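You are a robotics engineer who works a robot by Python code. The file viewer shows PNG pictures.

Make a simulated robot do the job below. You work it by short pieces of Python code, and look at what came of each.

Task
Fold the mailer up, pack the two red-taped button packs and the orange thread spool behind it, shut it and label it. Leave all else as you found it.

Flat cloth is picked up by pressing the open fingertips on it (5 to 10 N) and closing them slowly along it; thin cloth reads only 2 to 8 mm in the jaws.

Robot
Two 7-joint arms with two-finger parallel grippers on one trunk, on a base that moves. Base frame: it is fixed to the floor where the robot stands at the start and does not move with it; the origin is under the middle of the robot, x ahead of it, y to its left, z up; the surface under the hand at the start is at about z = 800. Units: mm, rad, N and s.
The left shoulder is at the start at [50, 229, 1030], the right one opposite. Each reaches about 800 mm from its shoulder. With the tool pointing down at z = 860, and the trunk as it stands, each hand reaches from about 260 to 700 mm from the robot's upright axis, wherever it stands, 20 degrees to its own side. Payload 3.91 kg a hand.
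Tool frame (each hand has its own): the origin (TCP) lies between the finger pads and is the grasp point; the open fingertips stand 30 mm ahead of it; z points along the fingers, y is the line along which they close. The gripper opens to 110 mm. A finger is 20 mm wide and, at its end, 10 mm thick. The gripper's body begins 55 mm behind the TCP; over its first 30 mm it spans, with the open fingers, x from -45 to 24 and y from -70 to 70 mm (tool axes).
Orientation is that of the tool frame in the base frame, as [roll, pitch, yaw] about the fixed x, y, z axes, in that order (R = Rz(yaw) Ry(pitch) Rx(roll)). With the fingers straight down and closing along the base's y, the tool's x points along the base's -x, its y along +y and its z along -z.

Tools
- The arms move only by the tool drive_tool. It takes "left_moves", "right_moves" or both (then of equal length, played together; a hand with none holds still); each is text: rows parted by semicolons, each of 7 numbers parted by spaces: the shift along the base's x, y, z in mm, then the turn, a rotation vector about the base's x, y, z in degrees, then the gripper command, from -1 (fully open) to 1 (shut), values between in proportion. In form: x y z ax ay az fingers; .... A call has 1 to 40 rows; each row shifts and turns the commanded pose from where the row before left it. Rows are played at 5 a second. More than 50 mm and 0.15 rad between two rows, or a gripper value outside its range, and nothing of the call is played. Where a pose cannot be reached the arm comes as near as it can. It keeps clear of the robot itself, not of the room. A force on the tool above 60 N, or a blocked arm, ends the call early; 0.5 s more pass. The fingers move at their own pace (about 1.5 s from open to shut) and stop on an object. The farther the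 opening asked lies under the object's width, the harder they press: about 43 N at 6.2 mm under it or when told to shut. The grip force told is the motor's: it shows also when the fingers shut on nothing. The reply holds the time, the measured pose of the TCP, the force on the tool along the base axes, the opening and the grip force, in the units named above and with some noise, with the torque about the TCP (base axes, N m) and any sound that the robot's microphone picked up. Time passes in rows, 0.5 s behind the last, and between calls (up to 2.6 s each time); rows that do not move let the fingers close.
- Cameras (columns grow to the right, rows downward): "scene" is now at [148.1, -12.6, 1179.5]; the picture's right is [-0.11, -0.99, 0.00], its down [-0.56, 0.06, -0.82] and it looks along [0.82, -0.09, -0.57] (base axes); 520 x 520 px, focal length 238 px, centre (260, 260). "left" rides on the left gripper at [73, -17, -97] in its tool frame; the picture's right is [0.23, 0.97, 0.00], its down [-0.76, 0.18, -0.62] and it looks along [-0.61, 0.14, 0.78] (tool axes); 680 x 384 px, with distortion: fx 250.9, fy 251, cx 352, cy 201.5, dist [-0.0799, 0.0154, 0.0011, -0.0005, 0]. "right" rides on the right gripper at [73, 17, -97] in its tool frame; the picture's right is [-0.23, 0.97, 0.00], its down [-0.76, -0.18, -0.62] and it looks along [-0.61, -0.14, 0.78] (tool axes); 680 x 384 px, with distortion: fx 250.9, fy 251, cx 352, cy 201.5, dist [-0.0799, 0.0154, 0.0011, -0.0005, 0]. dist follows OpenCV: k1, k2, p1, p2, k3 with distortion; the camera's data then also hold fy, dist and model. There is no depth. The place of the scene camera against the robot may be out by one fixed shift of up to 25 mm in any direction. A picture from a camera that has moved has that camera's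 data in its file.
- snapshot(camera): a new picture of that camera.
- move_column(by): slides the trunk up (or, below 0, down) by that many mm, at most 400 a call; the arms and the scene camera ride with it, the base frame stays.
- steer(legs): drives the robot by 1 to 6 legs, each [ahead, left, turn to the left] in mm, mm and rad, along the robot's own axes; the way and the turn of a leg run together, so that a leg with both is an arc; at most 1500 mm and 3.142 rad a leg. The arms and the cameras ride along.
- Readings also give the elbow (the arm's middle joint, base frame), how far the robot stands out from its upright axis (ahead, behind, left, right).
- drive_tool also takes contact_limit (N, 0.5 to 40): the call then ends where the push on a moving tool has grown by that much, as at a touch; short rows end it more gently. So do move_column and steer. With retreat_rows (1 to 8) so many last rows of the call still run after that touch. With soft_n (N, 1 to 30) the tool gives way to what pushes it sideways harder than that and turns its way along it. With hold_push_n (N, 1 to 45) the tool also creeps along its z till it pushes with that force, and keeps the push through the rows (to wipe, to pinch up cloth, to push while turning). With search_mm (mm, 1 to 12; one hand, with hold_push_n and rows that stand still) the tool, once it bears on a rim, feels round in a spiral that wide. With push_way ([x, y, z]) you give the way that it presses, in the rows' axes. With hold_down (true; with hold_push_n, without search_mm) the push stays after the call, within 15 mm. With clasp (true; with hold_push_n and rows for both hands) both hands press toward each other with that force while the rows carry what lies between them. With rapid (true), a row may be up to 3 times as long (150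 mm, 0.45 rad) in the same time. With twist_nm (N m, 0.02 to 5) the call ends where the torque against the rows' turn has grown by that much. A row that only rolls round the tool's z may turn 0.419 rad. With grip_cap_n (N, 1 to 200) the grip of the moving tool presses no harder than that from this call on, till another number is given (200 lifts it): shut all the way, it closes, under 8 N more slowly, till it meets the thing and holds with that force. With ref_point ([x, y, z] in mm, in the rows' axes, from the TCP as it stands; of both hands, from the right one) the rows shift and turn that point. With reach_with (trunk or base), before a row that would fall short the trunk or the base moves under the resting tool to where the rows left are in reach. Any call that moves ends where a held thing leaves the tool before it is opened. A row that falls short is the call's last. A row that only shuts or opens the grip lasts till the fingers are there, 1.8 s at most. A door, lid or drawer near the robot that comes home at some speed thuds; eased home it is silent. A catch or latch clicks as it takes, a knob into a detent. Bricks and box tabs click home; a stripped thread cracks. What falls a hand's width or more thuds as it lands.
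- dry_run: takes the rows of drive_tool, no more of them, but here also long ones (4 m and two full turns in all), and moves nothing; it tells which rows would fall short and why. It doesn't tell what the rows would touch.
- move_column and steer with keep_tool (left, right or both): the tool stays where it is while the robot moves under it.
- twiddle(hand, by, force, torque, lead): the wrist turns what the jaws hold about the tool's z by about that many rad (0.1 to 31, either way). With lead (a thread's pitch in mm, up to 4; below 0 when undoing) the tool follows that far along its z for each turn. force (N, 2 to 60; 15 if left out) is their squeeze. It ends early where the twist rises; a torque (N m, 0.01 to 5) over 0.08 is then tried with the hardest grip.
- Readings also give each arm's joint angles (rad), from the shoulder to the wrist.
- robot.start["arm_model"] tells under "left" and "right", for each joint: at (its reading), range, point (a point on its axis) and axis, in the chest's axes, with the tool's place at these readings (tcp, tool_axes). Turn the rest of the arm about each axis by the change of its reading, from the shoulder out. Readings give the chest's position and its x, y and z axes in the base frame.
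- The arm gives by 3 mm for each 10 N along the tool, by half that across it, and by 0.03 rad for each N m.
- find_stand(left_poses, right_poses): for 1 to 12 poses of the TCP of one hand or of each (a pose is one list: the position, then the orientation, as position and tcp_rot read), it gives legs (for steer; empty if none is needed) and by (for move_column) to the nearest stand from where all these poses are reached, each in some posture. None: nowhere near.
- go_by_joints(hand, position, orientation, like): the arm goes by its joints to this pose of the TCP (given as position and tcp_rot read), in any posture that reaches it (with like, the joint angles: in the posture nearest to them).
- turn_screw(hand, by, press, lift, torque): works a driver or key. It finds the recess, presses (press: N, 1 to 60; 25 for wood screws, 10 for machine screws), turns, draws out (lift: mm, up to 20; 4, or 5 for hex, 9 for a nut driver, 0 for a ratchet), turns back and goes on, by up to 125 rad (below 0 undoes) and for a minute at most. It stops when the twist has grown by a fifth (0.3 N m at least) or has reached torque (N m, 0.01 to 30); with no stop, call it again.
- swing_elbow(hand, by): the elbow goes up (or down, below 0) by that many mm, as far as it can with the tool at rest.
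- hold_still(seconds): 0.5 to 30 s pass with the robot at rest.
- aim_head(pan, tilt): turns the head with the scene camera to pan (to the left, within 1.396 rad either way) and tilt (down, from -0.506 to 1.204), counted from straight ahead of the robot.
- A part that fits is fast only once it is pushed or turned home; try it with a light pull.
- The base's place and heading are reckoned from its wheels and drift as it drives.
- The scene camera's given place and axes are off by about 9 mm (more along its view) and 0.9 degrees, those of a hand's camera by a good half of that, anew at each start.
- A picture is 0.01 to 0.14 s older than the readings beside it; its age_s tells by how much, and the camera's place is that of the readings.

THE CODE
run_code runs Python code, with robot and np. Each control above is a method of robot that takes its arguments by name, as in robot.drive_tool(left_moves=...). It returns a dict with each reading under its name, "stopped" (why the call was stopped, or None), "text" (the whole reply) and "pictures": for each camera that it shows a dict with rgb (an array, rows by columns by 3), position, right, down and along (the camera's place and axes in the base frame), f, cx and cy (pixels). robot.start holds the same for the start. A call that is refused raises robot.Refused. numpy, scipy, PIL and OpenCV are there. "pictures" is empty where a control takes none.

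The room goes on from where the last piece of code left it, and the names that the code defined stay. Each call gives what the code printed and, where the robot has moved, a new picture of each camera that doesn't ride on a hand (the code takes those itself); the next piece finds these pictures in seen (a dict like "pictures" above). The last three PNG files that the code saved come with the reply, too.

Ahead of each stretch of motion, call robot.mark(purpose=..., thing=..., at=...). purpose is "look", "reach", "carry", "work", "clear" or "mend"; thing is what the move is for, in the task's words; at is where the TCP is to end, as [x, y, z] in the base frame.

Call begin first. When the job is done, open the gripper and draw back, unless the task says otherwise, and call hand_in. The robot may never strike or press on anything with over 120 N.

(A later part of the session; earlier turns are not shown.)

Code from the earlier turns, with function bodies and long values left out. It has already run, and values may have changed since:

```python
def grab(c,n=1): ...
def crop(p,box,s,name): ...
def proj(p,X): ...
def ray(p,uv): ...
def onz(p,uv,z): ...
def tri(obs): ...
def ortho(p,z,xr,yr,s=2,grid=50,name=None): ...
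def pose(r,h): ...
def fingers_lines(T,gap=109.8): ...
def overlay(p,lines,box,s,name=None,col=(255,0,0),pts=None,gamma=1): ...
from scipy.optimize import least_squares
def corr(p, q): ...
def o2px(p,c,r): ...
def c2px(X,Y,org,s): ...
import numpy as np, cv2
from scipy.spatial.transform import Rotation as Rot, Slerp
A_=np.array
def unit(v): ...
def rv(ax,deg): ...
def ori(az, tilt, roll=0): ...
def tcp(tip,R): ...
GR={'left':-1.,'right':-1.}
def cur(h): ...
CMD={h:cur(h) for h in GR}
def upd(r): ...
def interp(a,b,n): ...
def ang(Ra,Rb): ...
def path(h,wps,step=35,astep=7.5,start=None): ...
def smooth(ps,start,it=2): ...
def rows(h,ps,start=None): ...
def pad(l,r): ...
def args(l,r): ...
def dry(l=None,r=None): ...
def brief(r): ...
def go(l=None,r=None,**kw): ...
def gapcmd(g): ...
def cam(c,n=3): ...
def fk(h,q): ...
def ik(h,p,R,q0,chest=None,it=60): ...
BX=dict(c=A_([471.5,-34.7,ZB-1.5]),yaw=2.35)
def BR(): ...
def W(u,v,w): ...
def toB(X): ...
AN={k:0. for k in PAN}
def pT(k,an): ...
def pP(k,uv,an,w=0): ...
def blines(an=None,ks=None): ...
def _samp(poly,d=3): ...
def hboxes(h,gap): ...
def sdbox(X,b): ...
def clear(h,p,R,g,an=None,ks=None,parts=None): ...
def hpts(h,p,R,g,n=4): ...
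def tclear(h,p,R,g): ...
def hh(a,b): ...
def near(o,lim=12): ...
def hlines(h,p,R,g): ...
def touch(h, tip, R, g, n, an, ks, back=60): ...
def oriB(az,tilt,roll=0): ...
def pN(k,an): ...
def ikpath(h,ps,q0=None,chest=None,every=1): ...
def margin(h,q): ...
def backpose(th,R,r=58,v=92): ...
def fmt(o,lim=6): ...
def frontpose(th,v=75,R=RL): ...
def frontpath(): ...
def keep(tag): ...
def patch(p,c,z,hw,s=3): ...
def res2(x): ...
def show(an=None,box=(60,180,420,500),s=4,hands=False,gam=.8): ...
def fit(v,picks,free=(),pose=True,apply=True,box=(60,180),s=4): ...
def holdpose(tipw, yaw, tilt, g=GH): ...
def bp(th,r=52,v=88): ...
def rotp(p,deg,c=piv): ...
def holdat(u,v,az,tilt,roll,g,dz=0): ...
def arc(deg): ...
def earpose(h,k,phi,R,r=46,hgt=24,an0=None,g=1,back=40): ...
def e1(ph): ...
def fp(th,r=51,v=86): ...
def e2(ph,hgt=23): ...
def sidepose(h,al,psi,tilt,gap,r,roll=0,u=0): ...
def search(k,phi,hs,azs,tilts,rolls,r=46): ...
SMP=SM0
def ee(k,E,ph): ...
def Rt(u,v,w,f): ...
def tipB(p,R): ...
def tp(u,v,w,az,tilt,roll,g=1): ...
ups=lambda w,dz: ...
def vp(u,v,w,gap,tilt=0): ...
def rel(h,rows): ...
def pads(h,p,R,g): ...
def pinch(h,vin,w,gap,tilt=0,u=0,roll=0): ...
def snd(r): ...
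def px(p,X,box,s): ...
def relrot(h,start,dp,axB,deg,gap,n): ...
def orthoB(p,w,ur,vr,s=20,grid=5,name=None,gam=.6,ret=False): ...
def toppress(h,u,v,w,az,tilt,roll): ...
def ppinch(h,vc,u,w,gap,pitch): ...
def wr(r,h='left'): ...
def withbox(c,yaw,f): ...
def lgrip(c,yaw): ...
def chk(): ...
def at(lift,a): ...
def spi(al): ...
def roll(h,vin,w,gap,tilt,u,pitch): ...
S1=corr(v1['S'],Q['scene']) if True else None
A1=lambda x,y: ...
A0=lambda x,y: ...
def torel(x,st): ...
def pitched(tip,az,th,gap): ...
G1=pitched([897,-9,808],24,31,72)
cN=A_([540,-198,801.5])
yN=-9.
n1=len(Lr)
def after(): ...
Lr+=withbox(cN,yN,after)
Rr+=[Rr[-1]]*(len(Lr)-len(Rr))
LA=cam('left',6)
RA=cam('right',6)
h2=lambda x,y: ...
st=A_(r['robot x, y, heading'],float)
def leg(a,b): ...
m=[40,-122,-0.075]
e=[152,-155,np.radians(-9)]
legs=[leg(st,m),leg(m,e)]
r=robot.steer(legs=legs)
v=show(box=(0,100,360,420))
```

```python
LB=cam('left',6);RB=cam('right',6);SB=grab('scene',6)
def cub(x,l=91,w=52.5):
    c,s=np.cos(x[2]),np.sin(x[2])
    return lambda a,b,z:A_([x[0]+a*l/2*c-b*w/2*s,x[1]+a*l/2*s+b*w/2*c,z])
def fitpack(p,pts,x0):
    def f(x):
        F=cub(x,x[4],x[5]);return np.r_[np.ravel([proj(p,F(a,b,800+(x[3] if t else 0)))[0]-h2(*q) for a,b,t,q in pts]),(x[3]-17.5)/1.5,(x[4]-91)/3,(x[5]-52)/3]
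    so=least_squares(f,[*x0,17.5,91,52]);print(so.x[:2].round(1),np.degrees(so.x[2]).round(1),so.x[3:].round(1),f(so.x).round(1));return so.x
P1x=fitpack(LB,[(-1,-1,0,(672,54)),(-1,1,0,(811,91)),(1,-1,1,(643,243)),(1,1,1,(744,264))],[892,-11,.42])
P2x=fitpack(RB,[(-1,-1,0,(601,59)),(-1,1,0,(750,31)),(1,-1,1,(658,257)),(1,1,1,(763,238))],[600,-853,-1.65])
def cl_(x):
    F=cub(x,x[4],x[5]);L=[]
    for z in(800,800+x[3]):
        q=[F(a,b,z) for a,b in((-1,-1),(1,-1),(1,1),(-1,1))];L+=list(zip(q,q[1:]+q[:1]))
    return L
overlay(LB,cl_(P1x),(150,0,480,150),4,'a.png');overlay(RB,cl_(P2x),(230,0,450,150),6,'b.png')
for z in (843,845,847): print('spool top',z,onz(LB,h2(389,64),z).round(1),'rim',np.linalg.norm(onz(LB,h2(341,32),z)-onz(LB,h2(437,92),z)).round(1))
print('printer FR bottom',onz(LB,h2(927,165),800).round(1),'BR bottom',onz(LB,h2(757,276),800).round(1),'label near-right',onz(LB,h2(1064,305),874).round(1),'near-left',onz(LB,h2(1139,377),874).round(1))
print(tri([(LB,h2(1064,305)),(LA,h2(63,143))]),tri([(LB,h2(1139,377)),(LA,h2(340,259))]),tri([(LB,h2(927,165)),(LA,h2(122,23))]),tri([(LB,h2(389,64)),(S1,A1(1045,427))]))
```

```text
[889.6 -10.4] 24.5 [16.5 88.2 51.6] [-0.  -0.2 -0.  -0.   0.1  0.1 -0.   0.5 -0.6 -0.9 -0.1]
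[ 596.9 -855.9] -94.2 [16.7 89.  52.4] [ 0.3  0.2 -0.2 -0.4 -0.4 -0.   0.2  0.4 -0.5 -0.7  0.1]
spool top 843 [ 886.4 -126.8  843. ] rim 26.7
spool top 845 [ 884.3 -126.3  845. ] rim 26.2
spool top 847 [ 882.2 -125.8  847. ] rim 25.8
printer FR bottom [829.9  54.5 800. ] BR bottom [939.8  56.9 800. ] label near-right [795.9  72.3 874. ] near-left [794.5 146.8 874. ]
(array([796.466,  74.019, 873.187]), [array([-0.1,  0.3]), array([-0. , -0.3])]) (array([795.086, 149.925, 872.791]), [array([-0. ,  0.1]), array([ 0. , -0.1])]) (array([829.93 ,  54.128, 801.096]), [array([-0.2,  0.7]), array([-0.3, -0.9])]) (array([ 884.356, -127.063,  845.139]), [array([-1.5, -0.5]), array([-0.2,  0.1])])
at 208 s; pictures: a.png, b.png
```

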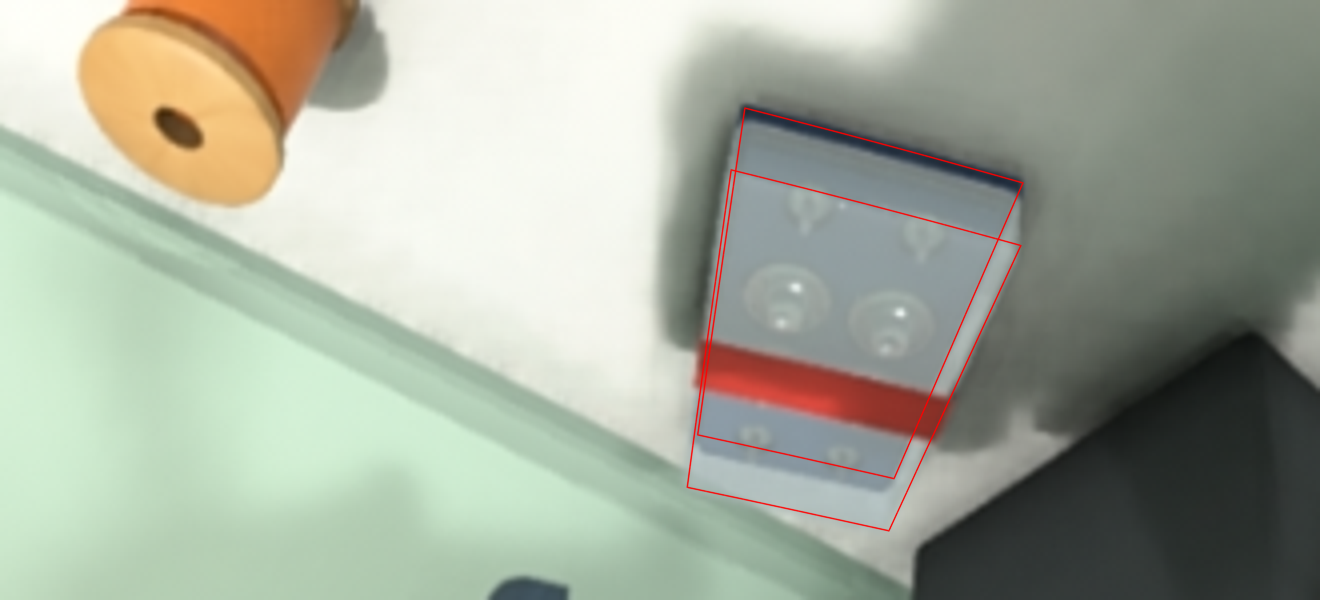

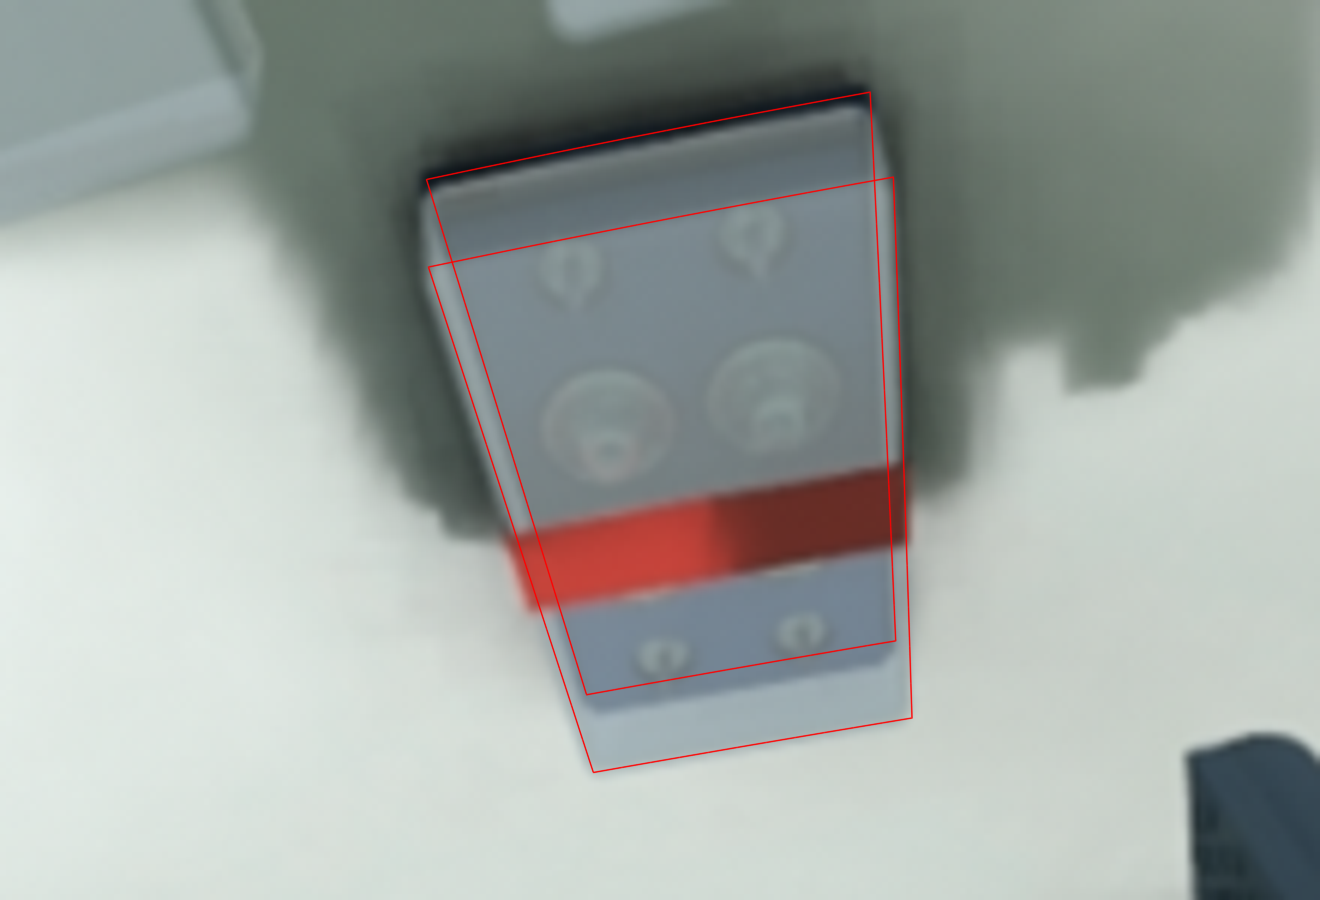

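```python
def gp(x,z,th,gap,ahead=5):
    return pitched([x[0]+ahead*np.cos(x[2]),x[1]+ahead*np.sin(x[2]),z],np.degrees(x[2]),th,gap)
G1=gp(P1x,807.5,31,70);G2=gp(P2x,808.5,28,72)
def down(h,G):
    P=path(h,[(G[0]-G[1][:,2]*18+[0,0,14],G[1],G[2],24),(G[0]+[0,0,8],G[1],G[2],14),(G[0]+[0,0,1.5],G[1],G[2],8),(*G,8)]);return P
Lr=down('left',G1);Rr=down('right',G2);n=max(len(Lr),len(Rr));Lr+=[Lr[-1]]*(n-len(Lr));Rr+=[Rr[-1]]*(n-len(Rr))
print(n);dry(l=Lr,r=Rr)
robot.mark(purpose='reach',thing='the two red-taped button packs',at=[float(x) for x in G1[0]])
r=go(l=Lr,r=Rr);snd(r)
v=show(box=(0,100,360,420))
```

```text
7
every row is in reach
t 210.6 stopped: None | left joints allow a turn about the tool's z of: [1.047, -4.887] / right joints allow a turn about the tool's z of: [4.887, -1.222]
  left [879.7 -15.8 833.3] err [-0.4 -1.1  0.1] 0.3deg F [-0.2, -0.6, -0.7] gap 69.8 0.1 q [1.527, 0.29, -2.002, 0.777, -1.826, 1.005, -1.869]
  right [ 596.6 -847.4  834.9] err [-1.  -0.5 -0.1] 0.3deg F [0.1, 0.2, 0.6] gap 72.2 0.0 q [1.23, 0.885, -1.274, 0.735, -2.227, 1.326, -1.728]
extra: []
at 211 s; pictures: scene, a.png, b.png, c.png
```

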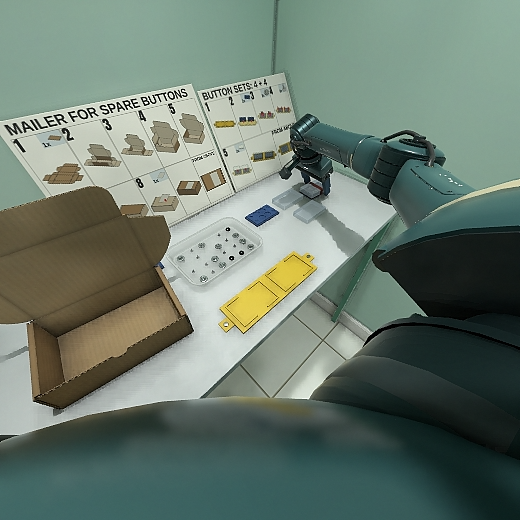

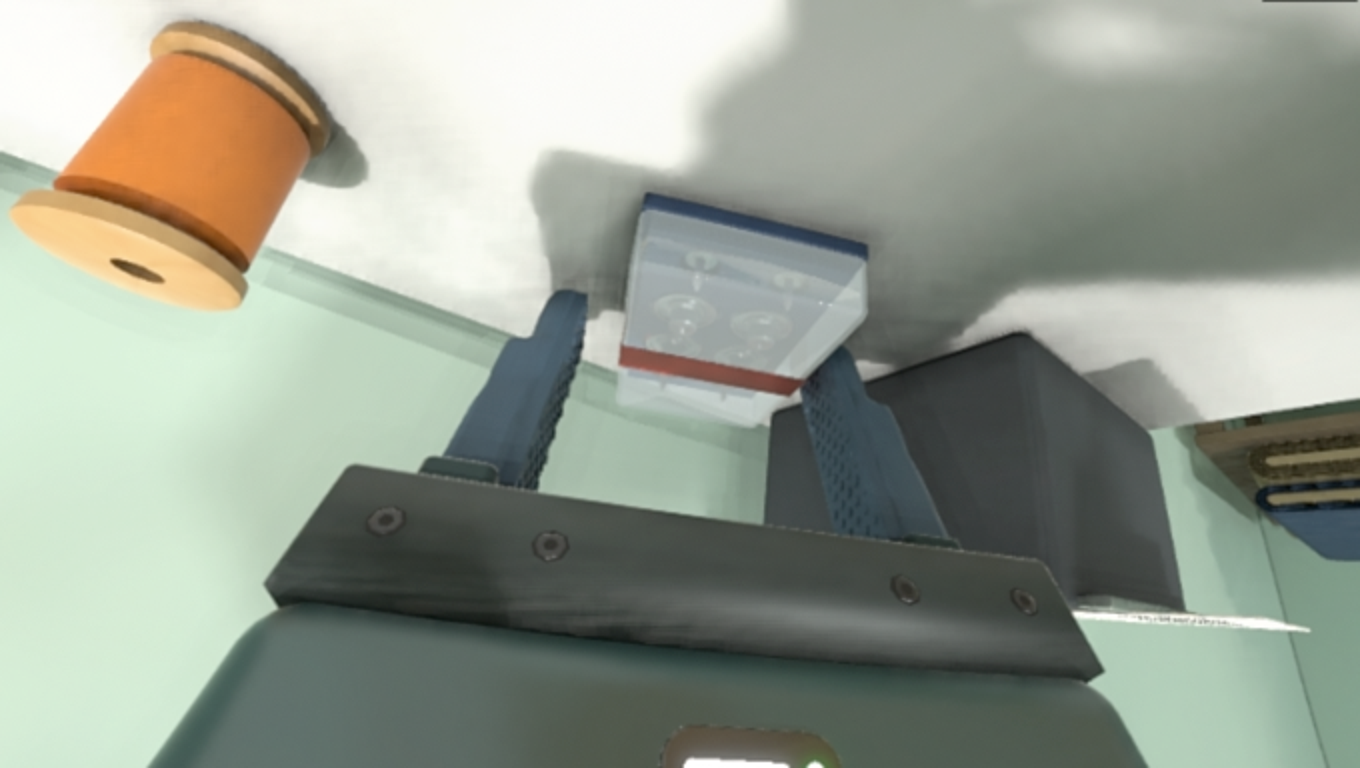

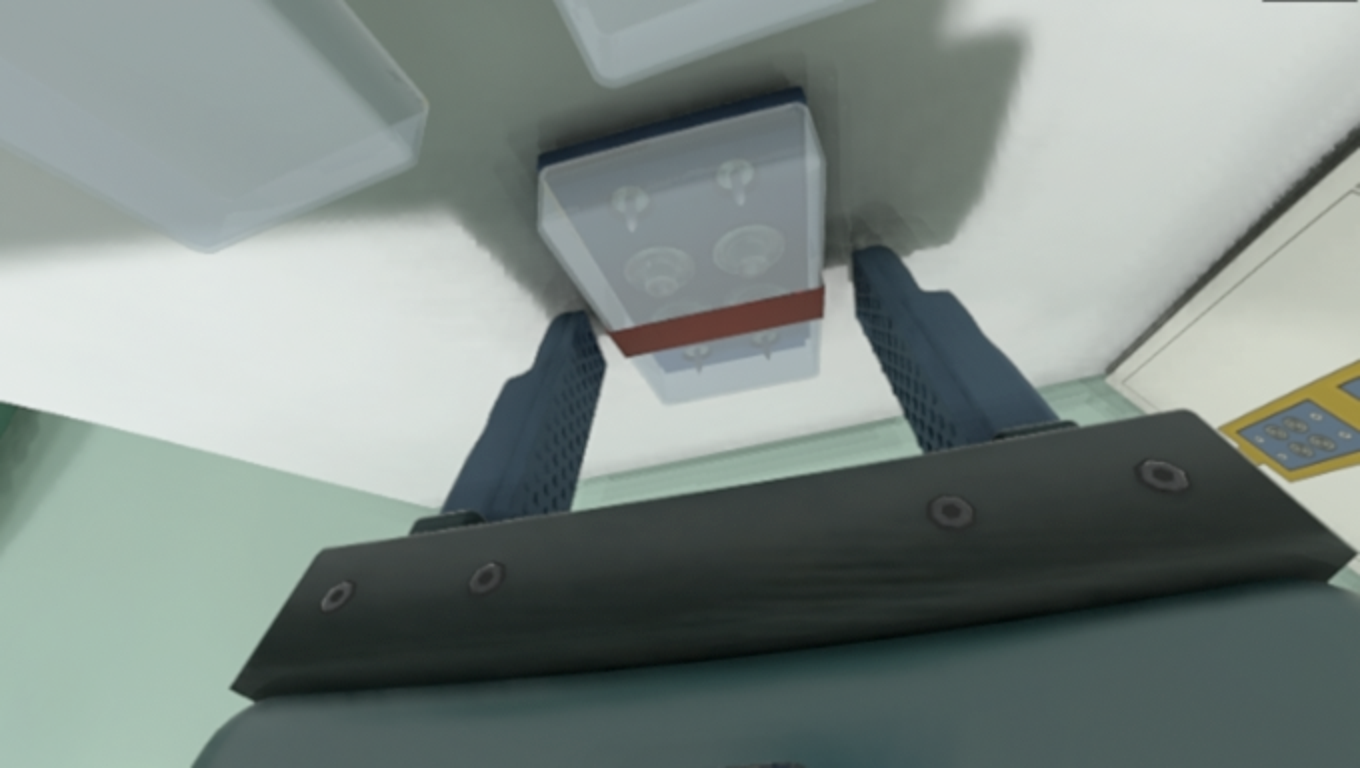

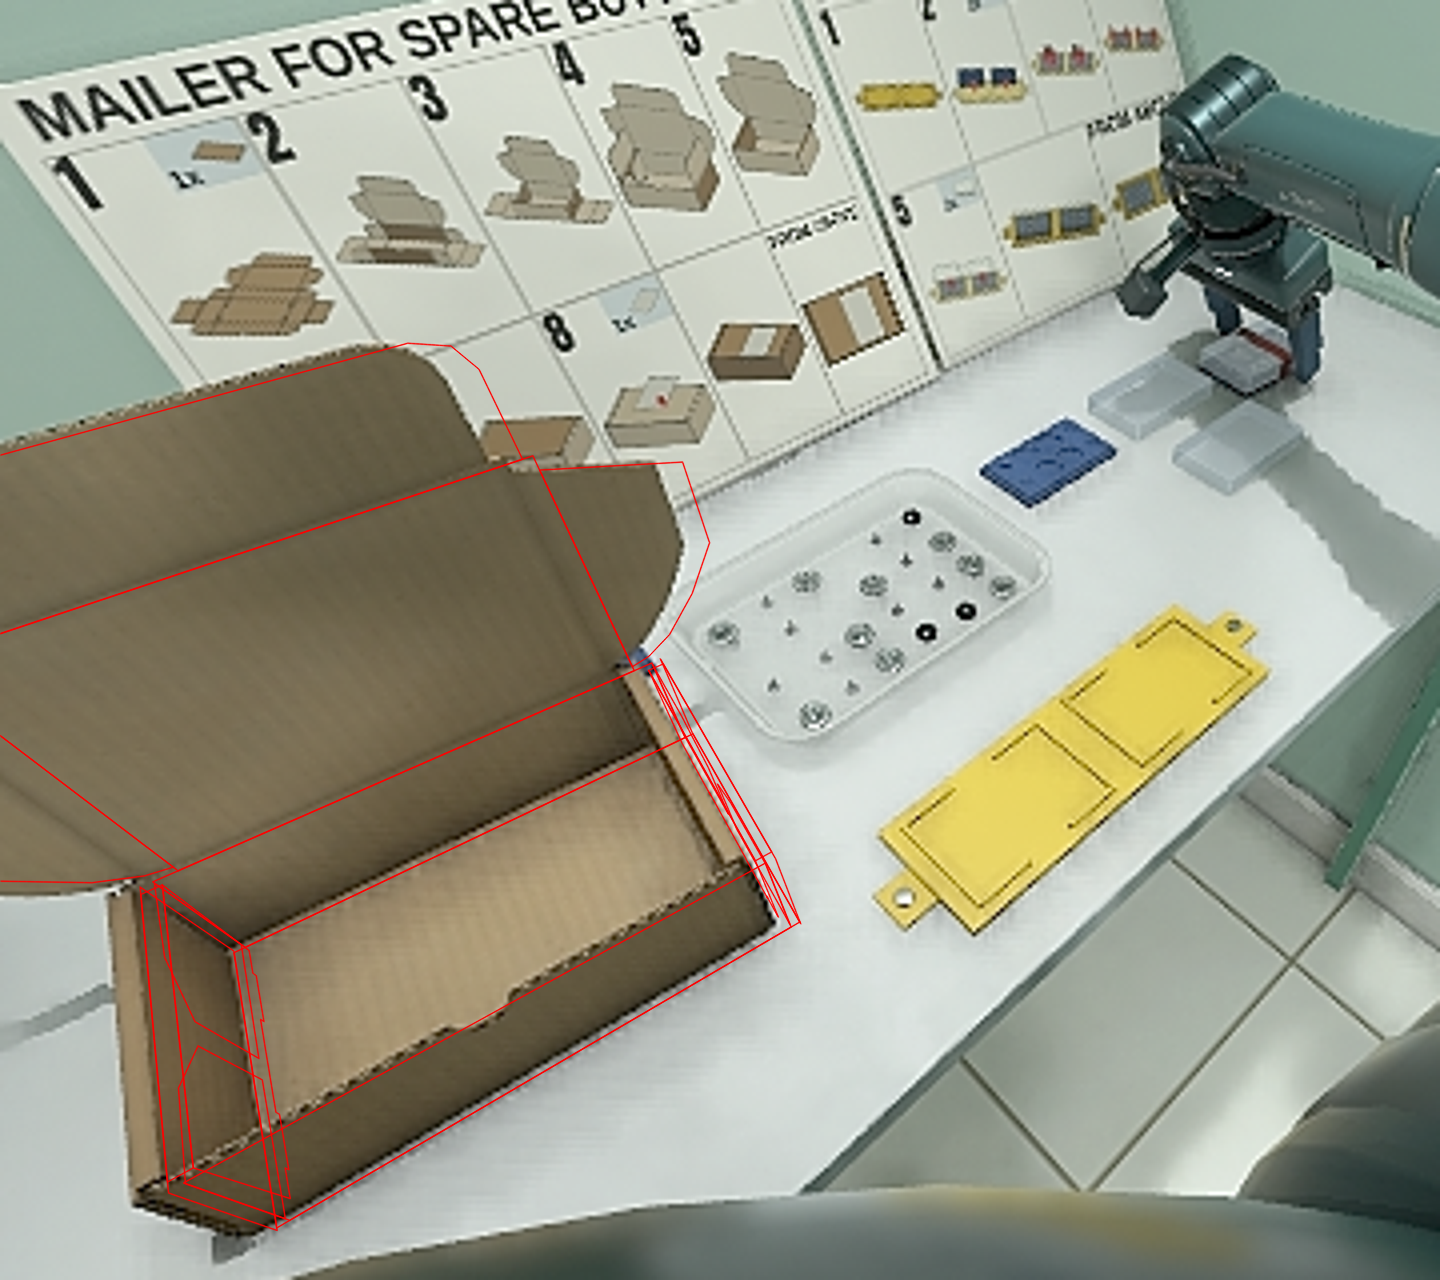

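```python
LC=cam('left',6)
BX.update(c=A_([541.5,-197.,801.5]),yaw=-9.)
def bp(u,v,w,az,th,gap): return pitched(W(u,v,w),BX['yaw']+az,th,gap)
def spline(start,wps,n,ease=True):
    from scipy.interpolate import PchipInterpolator,CubicSpline
    from scipy.spatial.transform import RotationSpline
    P=[start]+wps;X=A_([p[0] for p in P]);Rs=Rot.from_matrix([p[1] for p in P])
    d=np.linalg.norm(np.diff(X,axis=0),axis=1)+150*(Rs[1:]*Rs[:-1].inv()).magnitude();t=np.r_[0,np.cumsum(d)];t/=t[-1]
    f=np.linspace(0,1,n+1)[1:]
    if ease: f=.55*f+.45*(f*f*(3-2*f))
    Xs=PchipInterpolator(t,X)(f);rvs=(Rs*Rs[0].inv()).as_rotvec();Rr_=Rot.from_rotvec(PchipInterpolator(t,rvs)(f))*Rs[0]
    gs=[P[min(np.searchsorted(t,a-1e-9),len(P)-1)][2] for a in f]
    return [(Xs[i],Rr_[i].as_matrix(),gs[i]) for i in range(n)]
def steps(P,start):
    Q_=[start]+P;return round(max(np.linalg.norm(a[0]-b[0]) for a,b in zip(Q_,Q_[1:])),1),round(max(np.degrees(Rot.from_matrix(a[1]@b[1].T).magnitude()) for a,b in zip(Q_,Q_[1:])),1)
g=gapcmd(40)
sL=(*CMD['left'][:2],g);sR=(*CMD['right'][:2],g)
Lr=spline(sL,[(G1[0]+[-4,-1,22],G1[1],g),(G1[0]+[-35,-4,70],G1[1],g),bp(190,238,108,22,31,40),bp(90,235,112,10,31,40),bp(20,195,106,3,31,40),bp(0,130,97,0,31,40),bp(6,72,90,0,31,40)],20)
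Rr=spline(sR,[(G2[0]+[0,3,22],G2[1],g),(G2[0]+[-4,35,70],G2[1],g),pitched([560,-690,905],-68,28,40),pitched([525,-540,910],-38,28,40),bp(-5,-205,106,-6,28,40)],20)
print(steps(Lr,sL),steps(Rr,sR),[(i,c) for i,x in enumerate(Lr) for c in [fmt(clear('left',*x[:2],gapcmd(52)),15)] if c],hh(Lr[-1],Rr[-1]))
dry(l=Lr,r=Rr)
robot.mark(purpose='carry',thing='the two red-taped button packs',at=[float(x) for x in Lr[-1][0]])
r=go(l=[sL]*2,r=[sR]*2,grip_cap_n=18);snd(r)
print(r['left_finger_gap'],r['right_finger_gap'])
```

```text
(np.float64(29.6), np.float64(3.8)) (np.float64(29.2), np.float64(6.7)) [(6, {'wingL': (5.4, 'cam')}), (7, {'wingL': (-3.0, 'cam')}), (8, {'wingL': (13.8, 'cam')})] 141.4
every row is in reach
t 212.4 stopped: None | left joints allow a turn about the tool's z of: [1.047, -4.887] / right joints allow a turn about the tool's z of: [4.887, -1.222]
  left [878.4 -16.8 833.9] err [-1.7 -2.1  0.7] 0.3deg F [-0.6, -0.7, -0.6] gap 51.9 16.3 q [1.527, 0.288, -2.0, 0.773, -1.82, 1.011, -1.868]
  right [ 596.5 -847.6  835. ] err [-1.1 -0.7  0. ] 0.2deg F [-0.1, 0.0, 0.0] gap 52.0 15.6 q [1.234, 0.878, -1.274, 0.721, -2.224, 1.33, -1.738]
extra: []
51.9 52.0
at 212 s; pictures: scene
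```

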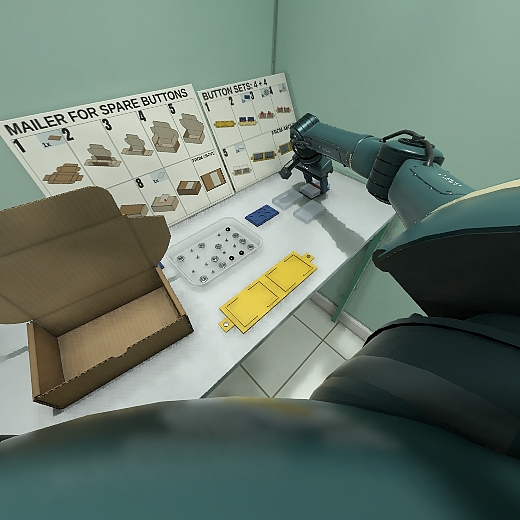

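```python
Lr=spline(sL,[(G1[0]+[-4,-1,22],G1[1],g),pitched([855,-8,880],17,31,40),bp(200,255,112,8,31,40),bp(90,245,114,0,31,40),bp(18,200,106,0,31,40),bp(0,130,97,0,31,40),bp(6,72,90,0,31,40)],20)
c=[(i,c) for i,x in enumerate(Lr) for c in [fmt(clear('left',*x[:2],gapcmd(52)),18)] if c];print(steps(Lr,sL),c,[tipB(*x[:2])[2] for x in Lr[:6]],[x[0].round() for x in Lr[:6]])
if not c:
    r=go(l=Lr,r=Rr);snd(r)
    v=show(box=(0,150,300,440))
```

```text
(np.float64(37.0), np.float64(5.0)) [] [np.float64(24.4), np.float64(41.5), np.float64(58.7), np.float64(73.9), np.float64(85.2), np.float64(95.8)] [array([877., -16., 852.]), array([871., -16., 869.]), array([860., -15., 886.]), array([846., -13., 901.]), array([831., -10., 912.]), array([815.,  -1., 923.])]
t 216.9 stopped: None | left joints allow a turn about the tool's z of: [2.269, -4.712] / right joints allow a turn about the tool's z of: [4.887, -1.396]
  left [ 541.5 -127.4  917.1] err [-1.9 -3.  -0.1] 0.2deg F [-0.3, -0.5, -0.8] gap 51.9 16.9 q [1.826, 0.531, -1.943, 2.339, -2.114, 1.395, -1.237]
  right [ 490.2 -394.3  935.1] err [-0.7  0.7  1.1] 0.3deg F [0.4, 0.9, -1.0] gap 52.0 16.2 q [1.25, 0.946, -1.288, 2.47, -2.169, 1.723, -1.621]
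extra: []
at 217 s; pictures: scene, a.png, b.png, c.png
```

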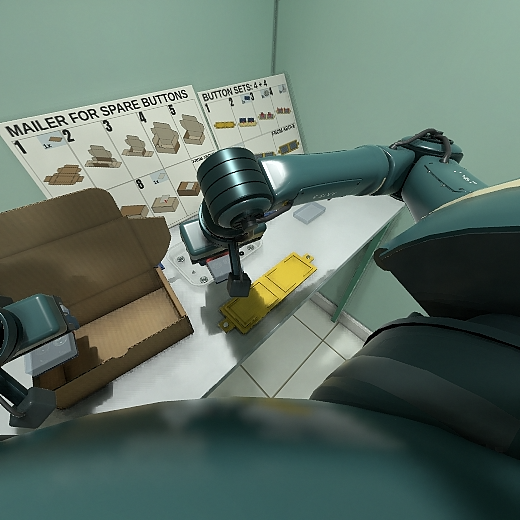

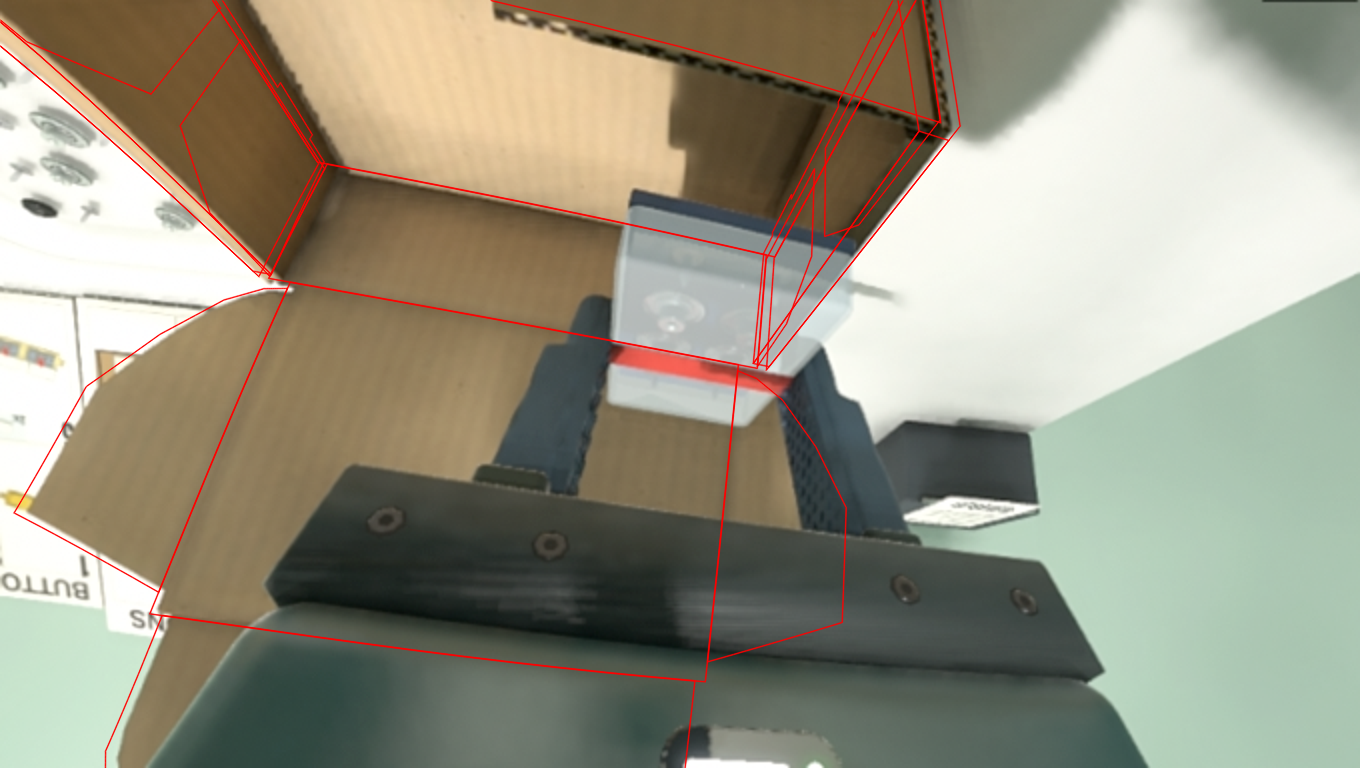

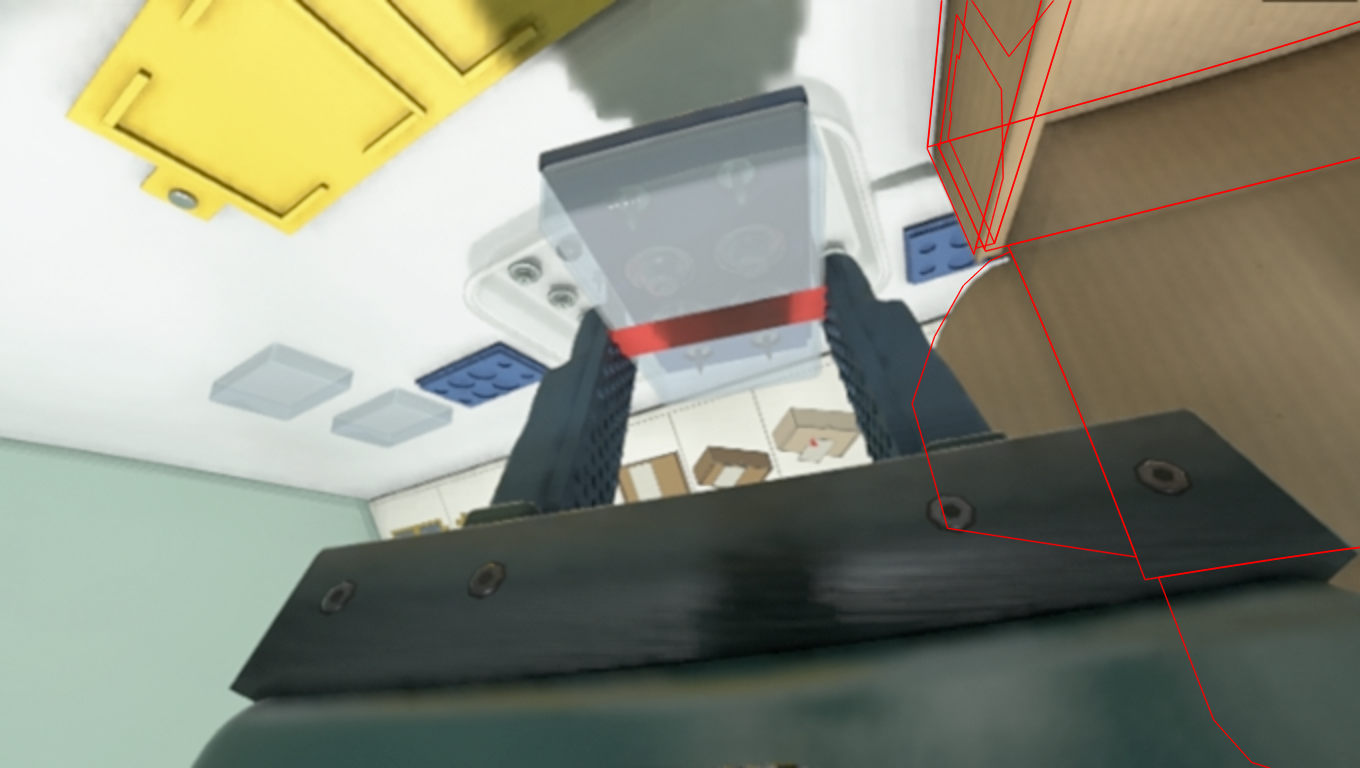

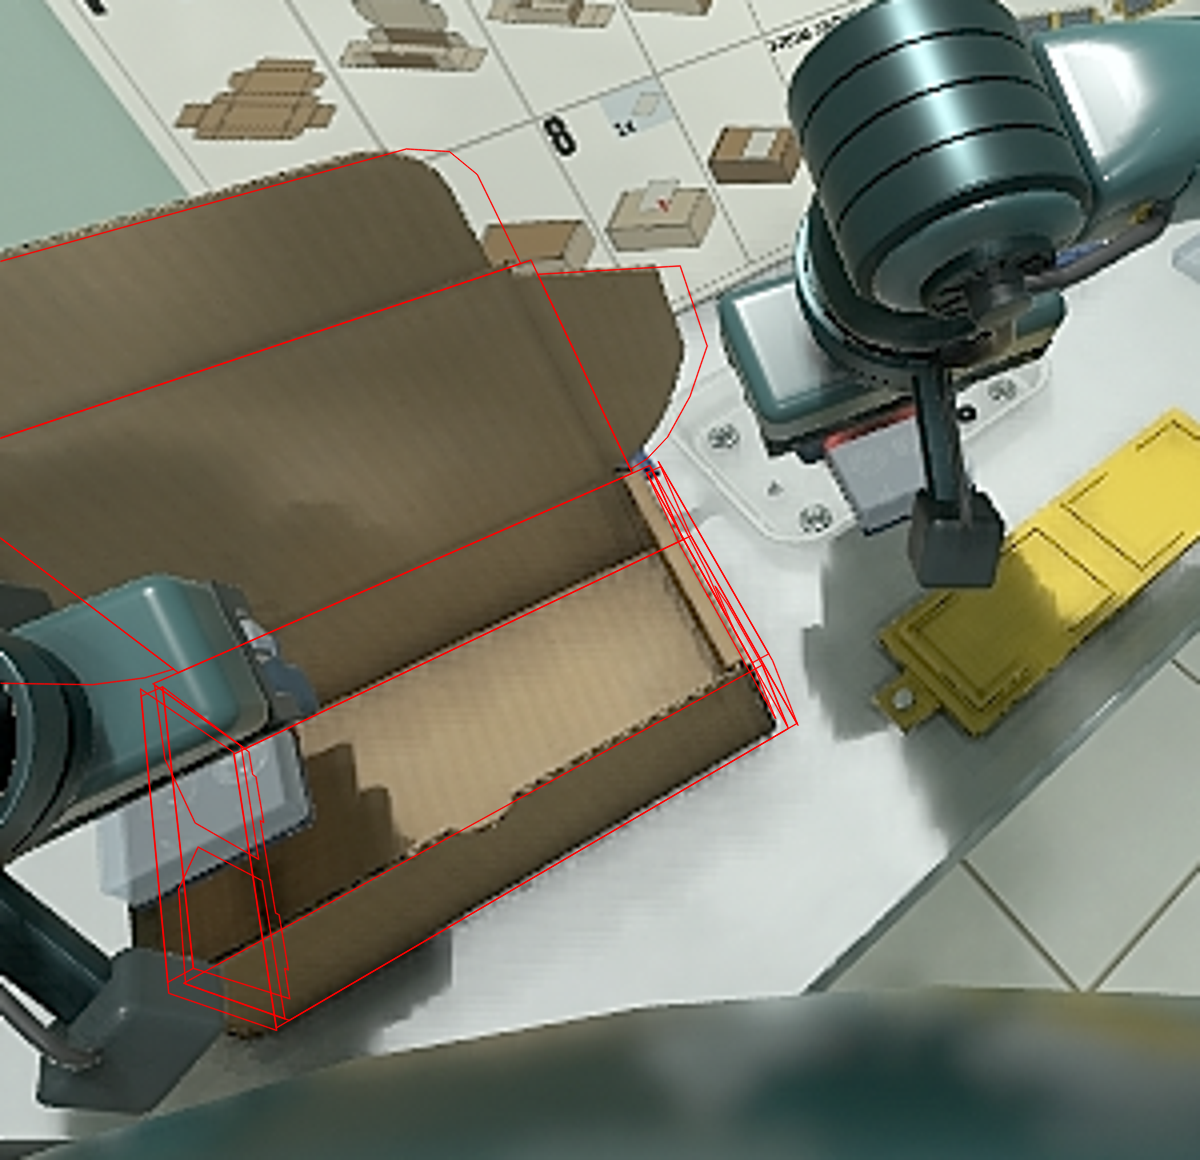

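```python
x=fit(v,[('L','front',(-129.6,105.3),(938,129)),('L','base',(65.6,-101.2),(340,167)),('L','lid',(129.6,-96.3),(291,289)),('L','wingR',(233.3,-150.4),(33,503)),('L','lid',(259.2,-96.3),(160,612)),('R','lid',(129.6,-96.3),(1011,259)),('R','sideR',(67.8,-172.3),(980,262)),('R','base',(66.8,-109.7),(937,148))],free=['lid'],pose=True)
print(BX)
print(tri([(LC,h2(139,270)),(LB,h2(389,64))]),tri([(LC,h2(1311,630)),(LA,h2(63,143)),(LB,h2(1064,305))]))
print('spool base',[onz(LC,h2(*q),800).round(1) for q in((152,48),(215,23),(325,140))])
```

```text
fit [ 543.334 -196.165   -8.415   -1.624] res [-0.1 -0.1  0.   1.5  2.6 -2.1 -1.   5.6  1.2  0.8  0.1 -6.2 -0.4 -2.9 -2.9  1.8]
{'c': array([ 543.334, -196.165,  801.5  ]), 'yaw': np.float64(-8.414690132246754)}
(array([ 889.396, -127.546,  840.21 ]), [array([0.2, 0.1]), array([-0.1, -0.1])]) (array([792.649,  74.217, 874.197]), [array([-14.9,  -1. ]), array([-2.3, -2.5]), array([ 6.6, -0.4])])
spool base [array([ 886. , -141.3,  800. ]), array([ 871.8, -129.8,  800. ]), array([ 889.9, -113.4,  800. ])]
at 217 s; pictures: none, as the robot has not moved
```

```python
AM=robot.start['arm_model']
def fk(h,q,ch=None):
    m=AM[h];pts=A_(m['point']+[m['tcp']],float);ax=A_(m['axis'],float);TA=A_(m['tool_axes'],float).T
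    for i in range(7):
        Ri=Rot.from_rotvec(ax[i]/np.linalg.norm(ax[i])*(q[i]-m['at'][i])).as_matrix()
        pts[i+1:]=(pts[i+1:]-pts[i])@Ri.T+pts[i];ax[i+1:]=ax[i+1:]@Ri.T;TA=Ri@TA
    C,Ax=ch or (A_(r['chest position']),A_(r['chest axes']).T)
    return pts@Ax.T+C,Ax@TA
def ik2(h,p,R,q0,wq=None,ch=None):
    lo,hi=A_(AM[h]['range']).T;q0=A_(q0,float);w=A_(wq or [1,1,3,.3,.5,.5,.3])
    def f(q):
        P,T=fk(h,q,ch);return np.r_[P[-1]-p,200*Rot.from_matrix(T@R.T).as_rotvec(),w*(q-q0)]
    so=least_squares(f,np.clip(q0,lo+.02,hi-.02),bounds=(lo+.01,hi-.01));return so.x,np.linalg.norm(f(so.x)[:6])
def armclear(h,q,an=None,ch=None):
    P,_=fk(h,q,ch);seg=np.linspace(P[3],P[6],14);an={**AN,**(an or {})}
    S=np.concatenate([pP(k,SMP[k],an) for k in('lid','tuck','wingL','wingR')])
    return round(float(np.linalg.norm(seg[:,None]-S[None],axis=2).min()-45)),P[3].round()
print(fk('left',r['left_joint angles'])[0][[3,7]].round(),r['left_elbow'],r['left_position'])
G3=pitched([889.5,-128.2,826],-15,36,48)
q,e=ik2('left',G3[0],G3[1],[1.6,.29,-2.0,.9,-1.82,1.0,-1.87]);print(q.round(2),e,armclear('left',q))
def gg(x,gap): return (x[0],x[1],gapcmd(gap))
sL=(*CMD['left'][:2],GR['left']);sR=(*CMD['right'][:2],GR['right'])
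L1=spline(sL,[bp(14,52,72,0,31,40),bp(18,49.5,36,0,31,40),bp(18.5,49.5,8.6,0,31,40)],7);L1+=[L1[-1]]
L1+=[gg(L1[-1],60)]*2
L2=spline(L1[-1],[bp(17,49.5,35,0,31,60),bp(12,54,74,0,31,60),bp(2,110,94,0,31,60),bp(18,200,104,0,32,60),bp(90,245,112,0,33,60),bp(195,245,110,0,34,48),pitched([835,-70,895],-12,36,48),(G3[0]-G3[1][:,2]*40+[0,0,22],G3[1],G3[2])],22)
R1=spline(sR,[bp(-3,-190,104,-5,28,40)],10)
R2=spline(R1[-1],[bp(0,-120,96,-1,28,40),bp(8,-66,88,0,28,40),bp(15,-51,70,0,28,40),bp(18,-49.5,36,0,28,40),bp(18.5,-49.5,9.8,0,28,40)],14,False);R2+=[R2[-1]]+[gg(R2[-1],60)]*2
R2+=spline(R2[-1],[bp(17,-49.5,36,0,28,60),bp(10,-56,76,0,28,60),bp(0,-100,98,0,28,60)],5)
Lr=L1+L2;Rr=R1+R2;print(len(Lr),len(Rr),steps(Lr,sL),steps(Rr,sR))
print(min(hh(a,b) for a,b in zip(Lr,Rr)))
for h,P in(('left',Lr),('right',Rr)): print([(i,c) for i,x in enumerate(P) for c in [fmt(clear(h,*x[:2],min(x[2],gapcmd(52))),6)] if c])
dry(l=Lr,r=Rr)
```

```text
[[ 524.  162. 1177.]
 [ 541. -127.  918.]] [522.2, 161.1, 1176.3] [541.5, -127.4, 917.1]
[ 1.56  0.29 -2.    0.93 -1.76  0.7  -2.38] 0.0009466044563597401 (38, array([ 545.,   86., 1102.]))
32 32 (np.float64(35.3), np.float64(1.2)) (np.float64(27.4), np.float64(1.1))
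69.5
[(6, {'base': (2.2, 'tip+'), 'sideL': (5.1, 'body'), 'topL': (5.0, 'body'), 'inL': (5.0, 'body')}), (7, {'base': (2.2, 'tip+'), 'sideL': (5.1, 'body'), 'topL': (5.0, 'body'), 'inL': (5.0, 'body')}), (8, {'base': (2.2, 'tip+'), 'sideL': (5.1, 'body'), 'topL': (5.0, 'body'), 'inL': (5.0, 'body')}), (9, {'base': (2.2, 'tip+'), 'sideL': (5.1, 'body'), 'topL': (5.0, 'body'), 'inL': (5.0, 'body')}), (10, {'topL': (5.3, 'fin+'), 'inL': (5.3, 'fin+')}), (11, {'topL': (4.9, 'fin+'), 'inL': (4.9, 'fin+')})]
[(23, {'base': (3.8, 'tip-')}), (24, {'base': (3.8, 'tip-')}), (25, {'base': (3.8, 'tip-'), 'topR': (5.3, 'fin-'), 'inR': (5.3, 'fin-')}), (26, {'base': (3.8, 'tip-'), 'topR': (5.3, 'fin-'), 'inR': (5.3, 'fin-')}), (27, {'topR': (5.4, 'fin-'), 'inR': (5.4, 'fin-')})]
every row is in reach
at 217 s; pictures: scene
```

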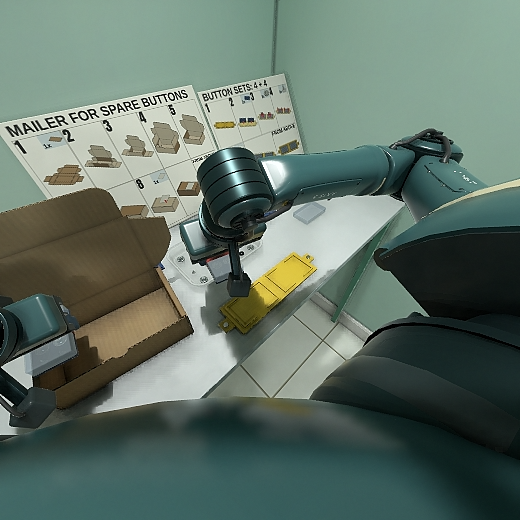

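```python
robot.mark(purpose='carry',thing='first red-taped button pack, into the mailer',at=[float(x) for x in L1[-1][0]])
r=go(l=L1,r=R1);snd(r)
if not r['stopped']:
    robot.mark(purpose='carry',thing='second red-taped button pack, into the mailer',at=[float(x) for x in R2[14][0]])
    r=go(l=L2,r=R2);snd(r)
print(armclear('left',r['left_joint angles']))
v=show(box=(0,150,300,440))
```

```text
t 219.2 stopped: None | left joints allow a turn about the tool's z of: [2.269, -4.887] / right joints allow a turn about the tool's z of: [4.887, -1.396]
  left [ 552.9 -148.9  834.3] err [-0.7 -1.3 -1.5] 0.1deg F [-0.5, 0.3, -0.8] gap 60.4 0.0 q [1.63, 0.41, -2.059, 2.173, -2.339, 1.337, -1.161]
  right [ 500.5 -381.5  931.8] err [ 1.6 -1.1 -0.2] 0.3deg F [0.8, 0.8, 0.4] gap 52.0 16.3 q [1.251, 0.89, -1.304, 2.431, -2.185, 1.723, -1.632]
extra: []
t 224.4 stopped: None | left joints allow a turn about the tool's z of: [0.698, -5.76] / right joints allow a turn about the tool's z of: [4.712, -1.745]
  left [ 850.8 -118.7  902.2] err [ 1.  -1.1 -2.4] 0.1deg F [0.2, -0.1, -0.3] gap 48.8 0.0 q [1.674, 0.391, -1.969, 1.157, -1.817, 0.81, -2.281]
  right [ 514.2 -294.7  927.2] err [-0.6 -1.7  1.2] 0.1deg F [-0.3, 0.5, -0.6] gap 59.5 0.1 q [1.361, 0.578, -1.445, 2.314, -2.185, 1.747, -1.508]
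extra: []
(64, array([ 541.,  119., 1137.]))
at 224 s; pictures: scene, a.png, b.png, c.png
```

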